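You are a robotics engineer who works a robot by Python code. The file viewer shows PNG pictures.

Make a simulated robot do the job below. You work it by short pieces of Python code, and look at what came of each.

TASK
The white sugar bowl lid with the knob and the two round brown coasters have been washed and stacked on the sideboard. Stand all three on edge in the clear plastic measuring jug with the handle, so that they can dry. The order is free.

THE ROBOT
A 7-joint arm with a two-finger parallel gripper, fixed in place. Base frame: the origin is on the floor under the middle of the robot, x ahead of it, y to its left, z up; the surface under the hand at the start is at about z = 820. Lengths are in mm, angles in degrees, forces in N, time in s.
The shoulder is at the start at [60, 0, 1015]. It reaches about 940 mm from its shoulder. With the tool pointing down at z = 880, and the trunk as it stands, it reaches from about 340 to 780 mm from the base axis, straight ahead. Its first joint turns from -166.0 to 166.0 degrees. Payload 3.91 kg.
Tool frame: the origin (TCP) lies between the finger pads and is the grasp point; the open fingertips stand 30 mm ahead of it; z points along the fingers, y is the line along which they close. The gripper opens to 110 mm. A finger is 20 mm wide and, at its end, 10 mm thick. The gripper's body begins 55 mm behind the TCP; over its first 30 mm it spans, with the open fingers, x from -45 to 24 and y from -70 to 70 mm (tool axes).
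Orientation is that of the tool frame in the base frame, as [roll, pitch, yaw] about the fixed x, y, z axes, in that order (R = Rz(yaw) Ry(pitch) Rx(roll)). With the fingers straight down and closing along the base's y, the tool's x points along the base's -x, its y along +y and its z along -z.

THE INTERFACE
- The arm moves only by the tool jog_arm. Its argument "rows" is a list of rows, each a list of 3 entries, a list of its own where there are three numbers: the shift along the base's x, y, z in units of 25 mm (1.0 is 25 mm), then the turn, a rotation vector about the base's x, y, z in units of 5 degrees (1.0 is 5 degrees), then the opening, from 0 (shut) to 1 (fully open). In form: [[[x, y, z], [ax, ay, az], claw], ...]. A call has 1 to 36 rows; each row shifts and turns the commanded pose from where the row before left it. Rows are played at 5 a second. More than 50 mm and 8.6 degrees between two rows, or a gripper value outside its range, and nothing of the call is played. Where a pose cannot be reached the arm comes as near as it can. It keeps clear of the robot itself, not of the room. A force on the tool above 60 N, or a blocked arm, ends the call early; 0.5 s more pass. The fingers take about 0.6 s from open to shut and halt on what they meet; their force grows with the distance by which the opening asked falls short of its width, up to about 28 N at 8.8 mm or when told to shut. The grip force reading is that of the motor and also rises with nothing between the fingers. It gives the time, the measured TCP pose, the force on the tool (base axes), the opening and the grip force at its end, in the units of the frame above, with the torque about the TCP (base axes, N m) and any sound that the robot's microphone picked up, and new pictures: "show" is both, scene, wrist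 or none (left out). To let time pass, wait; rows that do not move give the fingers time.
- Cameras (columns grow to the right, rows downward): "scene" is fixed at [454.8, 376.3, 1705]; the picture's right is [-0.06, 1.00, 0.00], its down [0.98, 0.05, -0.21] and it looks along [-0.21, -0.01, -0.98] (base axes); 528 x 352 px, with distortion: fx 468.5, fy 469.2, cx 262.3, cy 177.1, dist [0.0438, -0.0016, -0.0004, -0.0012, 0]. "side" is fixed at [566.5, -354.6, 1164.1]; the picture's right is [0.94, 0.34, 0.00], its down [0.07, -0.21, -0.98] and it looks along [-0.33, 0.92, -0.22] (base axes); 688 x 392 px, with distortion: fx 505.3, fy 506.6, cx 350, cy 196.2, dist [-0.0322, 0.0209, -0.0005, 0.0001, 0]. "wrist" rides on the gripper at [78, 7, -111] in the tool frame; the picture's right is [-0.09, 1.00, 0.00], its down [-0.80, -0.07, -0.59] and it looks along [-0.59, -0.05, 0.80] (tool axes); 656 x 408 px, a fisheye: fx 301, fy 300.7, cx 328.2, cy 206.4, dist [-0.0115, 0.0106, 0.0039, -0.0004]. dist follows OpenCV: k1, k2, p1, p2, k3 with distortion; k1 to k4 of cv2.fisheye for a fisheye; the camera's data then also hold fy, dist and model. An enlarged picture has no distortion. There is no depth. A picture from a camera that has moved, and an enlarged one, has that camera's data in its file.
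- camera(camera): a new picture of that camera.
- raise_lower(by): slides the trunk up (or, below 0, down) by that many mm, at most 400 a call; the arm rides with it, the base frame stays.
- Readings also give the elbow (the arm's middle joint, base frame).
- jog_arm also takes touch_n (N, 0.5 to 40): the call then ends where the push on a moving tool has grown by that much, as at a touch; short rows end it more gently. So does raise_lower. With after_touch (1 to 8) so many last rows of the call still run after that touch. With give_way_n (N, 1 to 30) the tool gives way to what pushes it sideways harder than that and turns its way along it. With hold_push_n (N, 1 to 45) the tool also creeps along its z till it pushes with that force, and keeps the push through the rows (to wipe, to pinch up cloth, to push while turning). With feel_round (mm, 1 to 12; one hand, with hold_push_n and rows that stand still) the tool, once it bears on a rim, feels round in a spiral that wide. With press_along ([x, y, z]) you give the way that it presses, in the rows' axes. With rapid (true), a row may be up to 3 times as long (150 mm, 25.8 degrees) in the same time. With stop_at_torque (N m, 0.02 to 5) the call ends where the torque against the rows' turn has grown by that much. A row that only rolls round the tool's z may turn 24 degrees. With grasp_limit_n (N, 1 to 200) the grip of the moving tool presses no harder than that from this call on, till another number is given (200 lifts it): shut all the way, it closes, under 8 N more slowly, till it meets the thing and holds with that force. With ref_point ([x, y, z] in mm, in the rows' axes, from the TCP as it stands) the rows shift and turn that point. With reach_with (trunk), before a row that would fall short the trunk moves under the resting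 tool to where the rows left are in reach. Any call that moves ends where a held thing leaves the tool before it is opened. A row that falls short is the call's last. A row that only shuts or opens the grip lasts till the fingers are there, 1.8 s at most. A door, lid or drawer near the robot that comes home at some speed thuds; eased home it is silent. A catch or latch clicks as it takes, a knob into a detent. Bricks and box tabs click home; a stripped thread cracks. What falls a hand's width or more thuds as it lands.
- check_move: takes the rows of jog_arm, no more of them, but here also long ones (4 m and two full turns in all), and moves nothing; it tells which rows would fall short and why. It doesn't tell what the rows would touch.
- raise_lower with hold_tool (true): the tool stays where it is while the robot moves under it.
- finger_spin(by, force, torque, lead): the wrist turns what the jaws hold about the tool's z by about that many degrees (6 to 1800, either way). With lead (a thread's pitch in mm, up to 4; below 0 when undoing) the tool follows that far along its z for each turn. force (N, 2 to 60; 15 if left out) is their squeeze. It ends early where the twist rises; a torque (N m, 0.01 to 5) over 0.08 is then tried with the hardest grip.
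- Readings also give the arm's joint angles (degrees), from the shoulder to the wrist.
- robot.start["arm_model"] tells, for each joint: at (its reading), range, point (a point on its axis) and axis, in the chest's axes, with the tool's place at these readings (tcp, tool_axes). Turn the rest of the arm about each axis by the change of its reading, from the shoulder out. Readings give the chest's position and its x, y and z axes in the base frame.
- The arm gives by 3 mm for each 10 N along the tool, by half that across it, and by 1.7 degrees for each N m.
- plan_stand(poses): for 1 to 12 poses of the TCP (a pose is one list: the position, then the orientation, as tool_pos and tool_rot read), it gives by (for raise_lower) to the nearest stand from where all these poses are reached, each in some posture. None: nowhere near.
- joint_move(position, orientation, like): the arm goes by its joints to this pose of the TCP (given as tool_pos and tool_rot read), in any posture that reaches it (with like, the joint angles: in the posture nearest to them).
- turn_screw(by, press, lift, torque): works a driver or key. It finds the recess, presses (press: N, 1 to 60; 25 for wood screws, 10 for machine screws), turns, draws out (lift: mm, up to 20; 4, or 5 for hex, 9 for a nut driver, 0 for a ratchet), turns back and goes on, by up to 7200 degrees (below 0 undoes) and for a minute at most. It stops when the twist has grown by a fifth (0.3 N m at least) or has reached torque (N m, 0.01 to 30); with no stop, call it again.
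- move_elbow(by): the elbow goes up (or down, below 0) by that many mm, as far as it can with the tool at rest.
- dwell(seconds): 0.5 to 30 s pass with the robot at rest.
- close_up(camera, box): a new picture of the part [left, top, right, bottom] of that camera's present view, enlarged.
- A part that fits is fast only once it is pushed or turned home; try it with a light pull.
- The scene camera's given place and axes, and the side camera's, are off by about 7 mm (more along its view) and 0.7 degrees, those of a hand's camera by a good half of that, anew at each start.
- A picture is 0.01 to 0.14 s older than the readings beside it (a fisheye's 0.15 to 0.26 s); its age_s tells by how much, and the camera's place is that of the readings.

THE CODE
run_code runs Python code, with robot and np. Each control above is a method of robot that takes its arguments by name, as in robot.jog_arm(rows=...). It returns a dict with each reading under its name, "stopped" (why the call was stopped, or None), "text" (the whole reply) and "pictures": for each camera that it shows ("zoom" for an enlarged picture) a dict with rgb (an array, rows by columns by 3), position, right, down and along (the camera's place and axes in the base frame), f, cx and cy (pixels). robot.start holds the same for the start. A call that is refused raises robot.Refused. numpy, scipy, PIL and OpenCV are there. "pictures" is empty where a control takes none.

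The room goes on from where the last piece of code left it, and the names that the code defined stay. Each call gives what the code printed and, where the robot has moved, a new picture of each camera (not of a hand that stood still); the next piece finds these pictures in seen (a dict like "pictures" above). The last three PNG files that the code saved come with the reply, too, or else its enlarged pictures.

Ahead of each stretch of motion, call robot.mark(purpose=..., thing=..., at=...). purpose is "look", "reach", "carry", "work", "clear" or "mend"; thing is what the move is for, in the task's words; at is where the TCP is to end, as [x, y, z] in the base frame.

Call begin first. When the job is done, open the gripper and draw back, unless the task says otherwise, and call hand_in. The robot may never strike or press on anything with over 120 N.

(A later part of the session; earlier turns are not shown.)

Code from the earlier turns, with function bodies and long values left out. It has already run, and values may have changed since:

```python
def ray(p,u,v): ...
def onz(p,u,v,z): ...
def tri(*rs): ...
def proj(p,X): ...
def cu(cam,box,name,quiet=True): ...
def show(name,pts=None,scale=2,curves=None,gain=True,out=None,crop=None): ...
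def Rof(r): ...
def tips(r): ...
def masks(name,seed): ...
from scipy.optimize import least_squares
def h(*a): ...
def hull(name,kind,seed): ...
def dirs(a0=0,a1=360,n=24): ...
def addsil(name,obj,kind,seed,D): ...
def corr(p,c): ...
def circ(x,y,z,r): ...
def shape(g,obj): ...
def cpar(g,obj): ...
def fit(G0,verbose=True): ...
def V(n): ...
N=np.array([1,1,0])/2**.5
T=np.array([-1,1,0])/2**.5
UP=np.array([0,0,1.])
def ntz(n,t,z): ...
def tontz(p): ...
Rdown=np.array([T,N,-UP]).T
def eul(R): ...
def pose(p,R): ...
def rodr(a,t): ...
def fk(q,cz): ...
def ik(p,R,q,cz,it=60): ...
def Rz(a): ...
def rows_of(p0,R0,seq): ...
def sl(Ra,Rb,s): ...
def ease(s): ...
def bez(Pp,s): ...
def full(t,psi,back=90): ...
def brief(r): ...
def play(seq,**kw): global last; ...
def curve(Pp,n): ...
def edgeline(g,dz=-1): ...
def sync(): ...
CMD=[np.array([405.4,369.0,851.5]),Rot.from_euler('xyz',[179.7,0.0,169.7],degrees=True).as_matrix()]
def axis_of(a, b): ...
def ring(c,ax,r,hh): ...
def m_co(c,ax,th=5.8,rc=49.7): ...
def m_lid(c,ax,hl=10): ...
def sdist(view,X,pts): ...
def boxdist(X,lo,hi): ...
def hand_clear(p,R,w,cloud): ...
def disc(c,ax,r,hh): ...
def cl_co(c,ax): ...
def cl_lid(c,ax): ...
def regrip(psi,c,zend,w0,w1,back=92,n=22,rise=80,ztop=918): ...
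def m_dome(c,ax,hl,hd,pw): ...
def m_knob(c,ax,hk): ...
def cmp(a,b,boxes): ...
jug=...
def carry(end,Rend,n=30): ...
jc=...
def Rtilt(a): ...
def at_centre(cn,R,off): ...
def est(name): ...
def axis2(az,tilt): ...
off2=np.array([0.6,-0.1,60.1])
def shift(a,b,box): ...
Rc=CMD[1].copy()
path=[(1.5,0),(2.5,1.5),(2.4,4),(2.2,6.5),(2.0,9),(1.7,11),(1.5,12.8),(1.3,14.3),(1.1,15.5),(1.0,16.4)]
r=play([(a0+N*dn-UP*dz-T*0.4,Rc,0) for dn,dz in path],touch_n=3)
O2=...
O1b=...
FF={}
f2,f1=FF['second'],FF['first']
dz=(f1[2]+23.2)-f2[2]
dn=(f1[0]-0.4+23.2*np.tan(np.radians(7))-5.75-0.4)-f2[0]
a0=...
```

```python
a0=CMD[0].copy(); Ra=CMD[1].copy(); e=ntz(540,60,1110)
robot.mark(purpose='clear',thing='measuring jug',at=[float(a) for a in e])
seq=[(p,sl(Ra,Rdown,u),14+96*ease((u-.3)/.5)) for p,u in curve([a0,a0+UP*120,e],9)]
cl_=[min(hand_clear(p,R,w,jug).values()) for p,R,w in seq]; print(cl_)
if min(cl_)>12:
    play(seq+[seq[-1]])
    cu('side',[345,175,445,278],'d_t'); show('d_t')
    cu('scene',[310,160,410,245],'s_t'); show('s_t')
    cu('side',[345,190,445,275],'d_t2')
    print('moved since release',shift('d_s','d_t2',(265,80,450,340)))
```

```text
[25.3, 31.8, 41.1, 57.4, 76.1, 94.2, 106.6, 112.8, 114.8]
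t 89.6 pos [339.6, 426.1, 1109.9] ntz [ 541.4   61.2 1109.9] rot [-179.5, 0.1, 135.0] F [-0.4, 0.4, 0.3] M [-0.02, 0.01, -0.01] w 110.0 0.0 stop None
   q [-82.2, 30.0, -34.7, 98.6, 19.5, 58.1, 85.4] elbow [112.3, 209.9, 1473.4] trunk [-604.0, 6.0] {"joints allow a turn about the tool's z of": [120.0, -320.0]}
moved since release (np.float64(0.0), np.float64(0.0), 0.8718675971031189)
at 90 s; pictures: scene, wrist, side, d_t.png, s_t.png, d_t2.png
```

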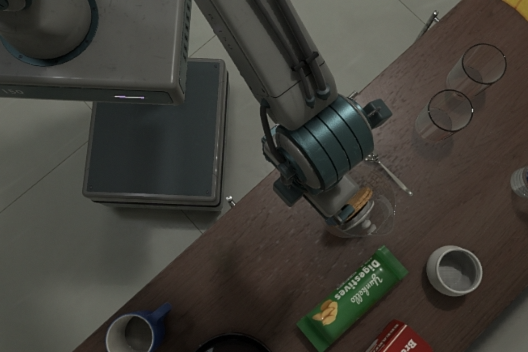

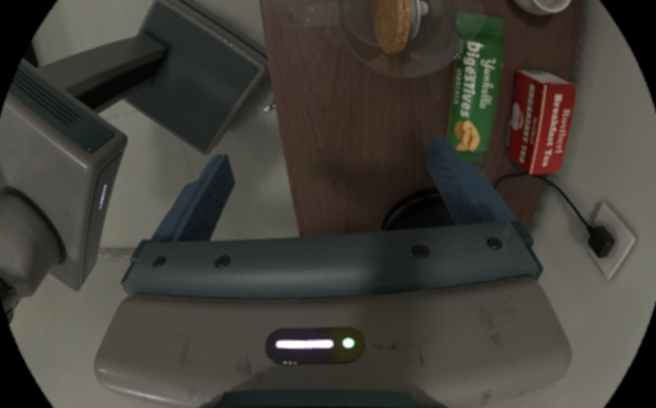

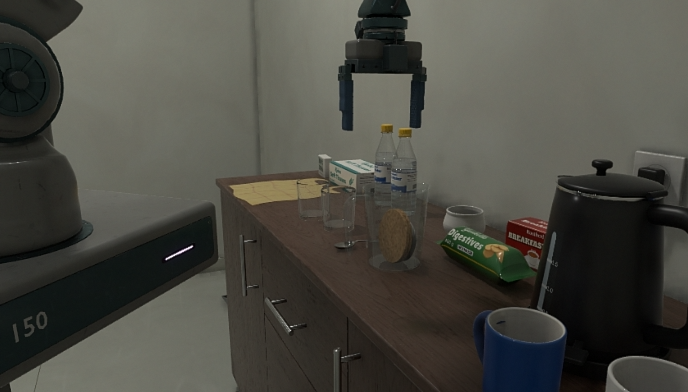

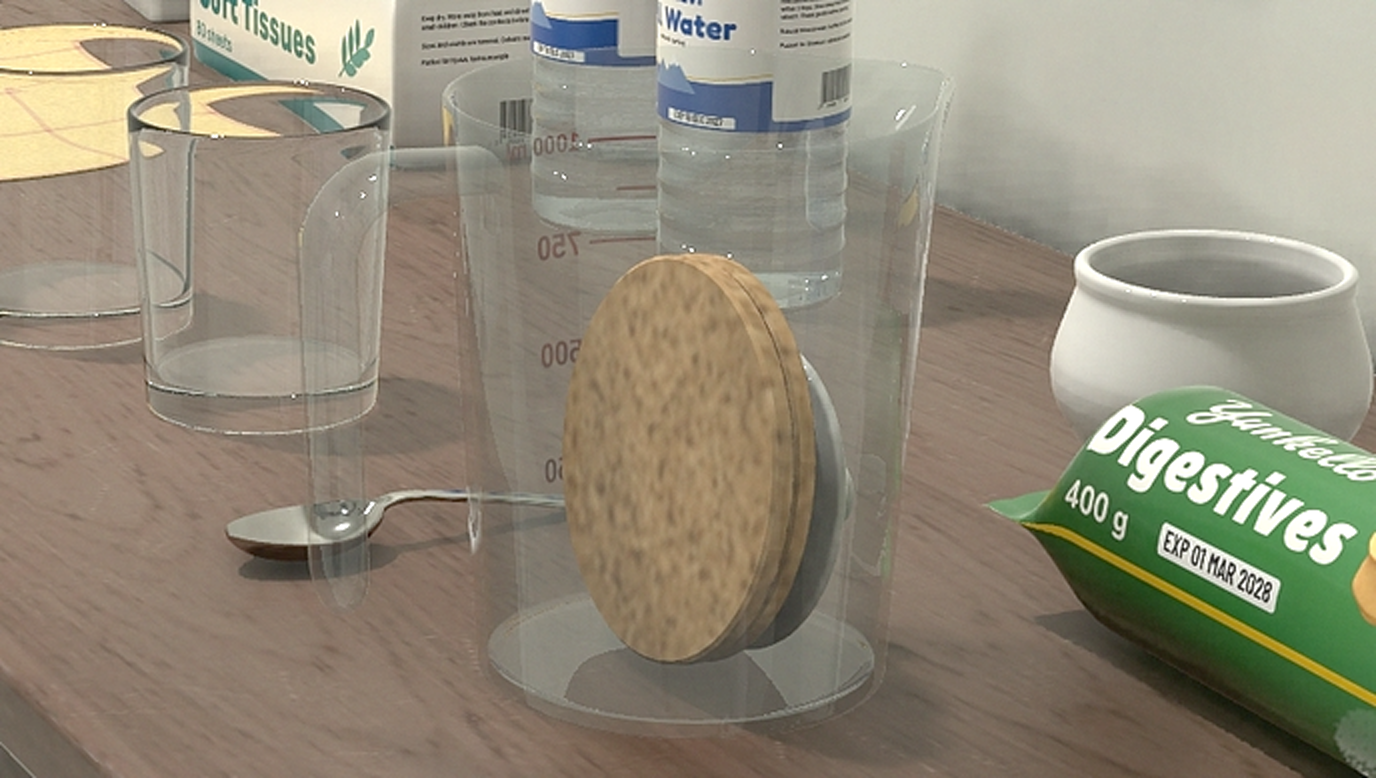

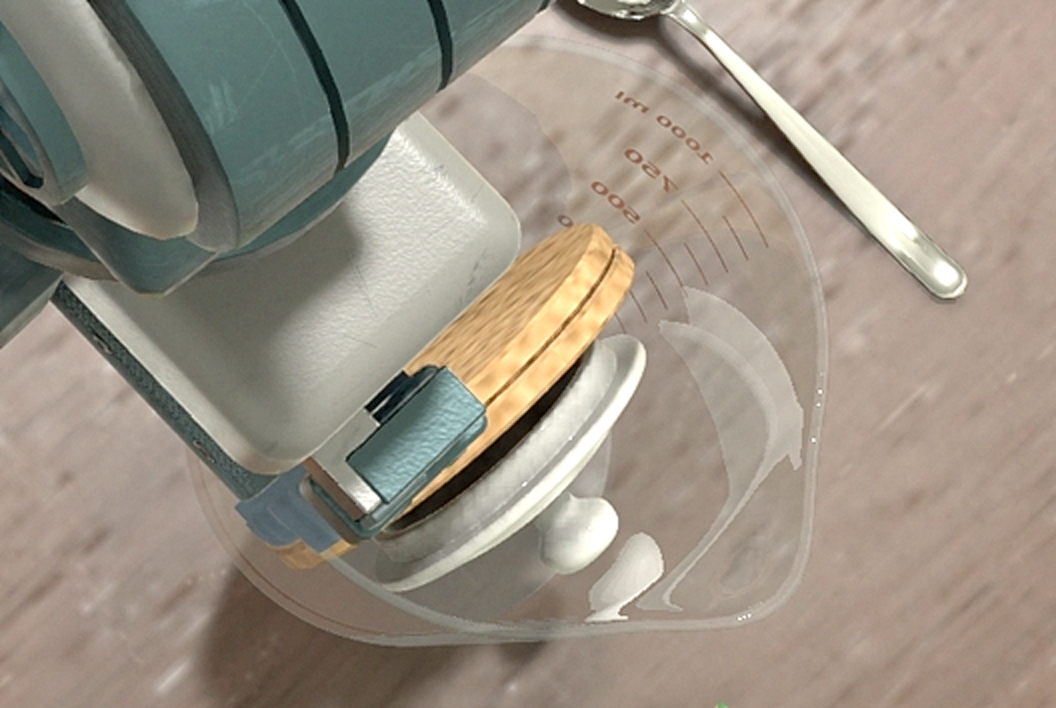

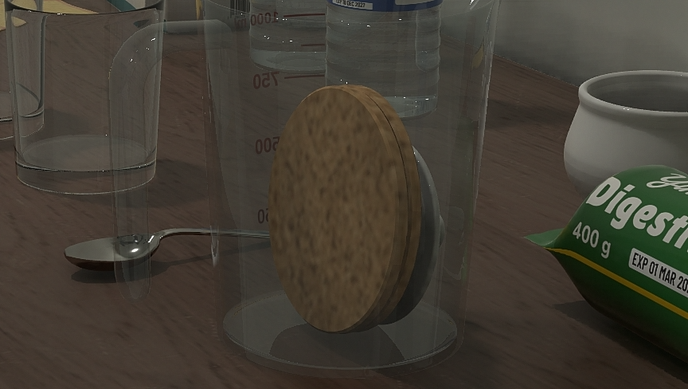

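Request:
hand_in()

```text
Handed in.
```

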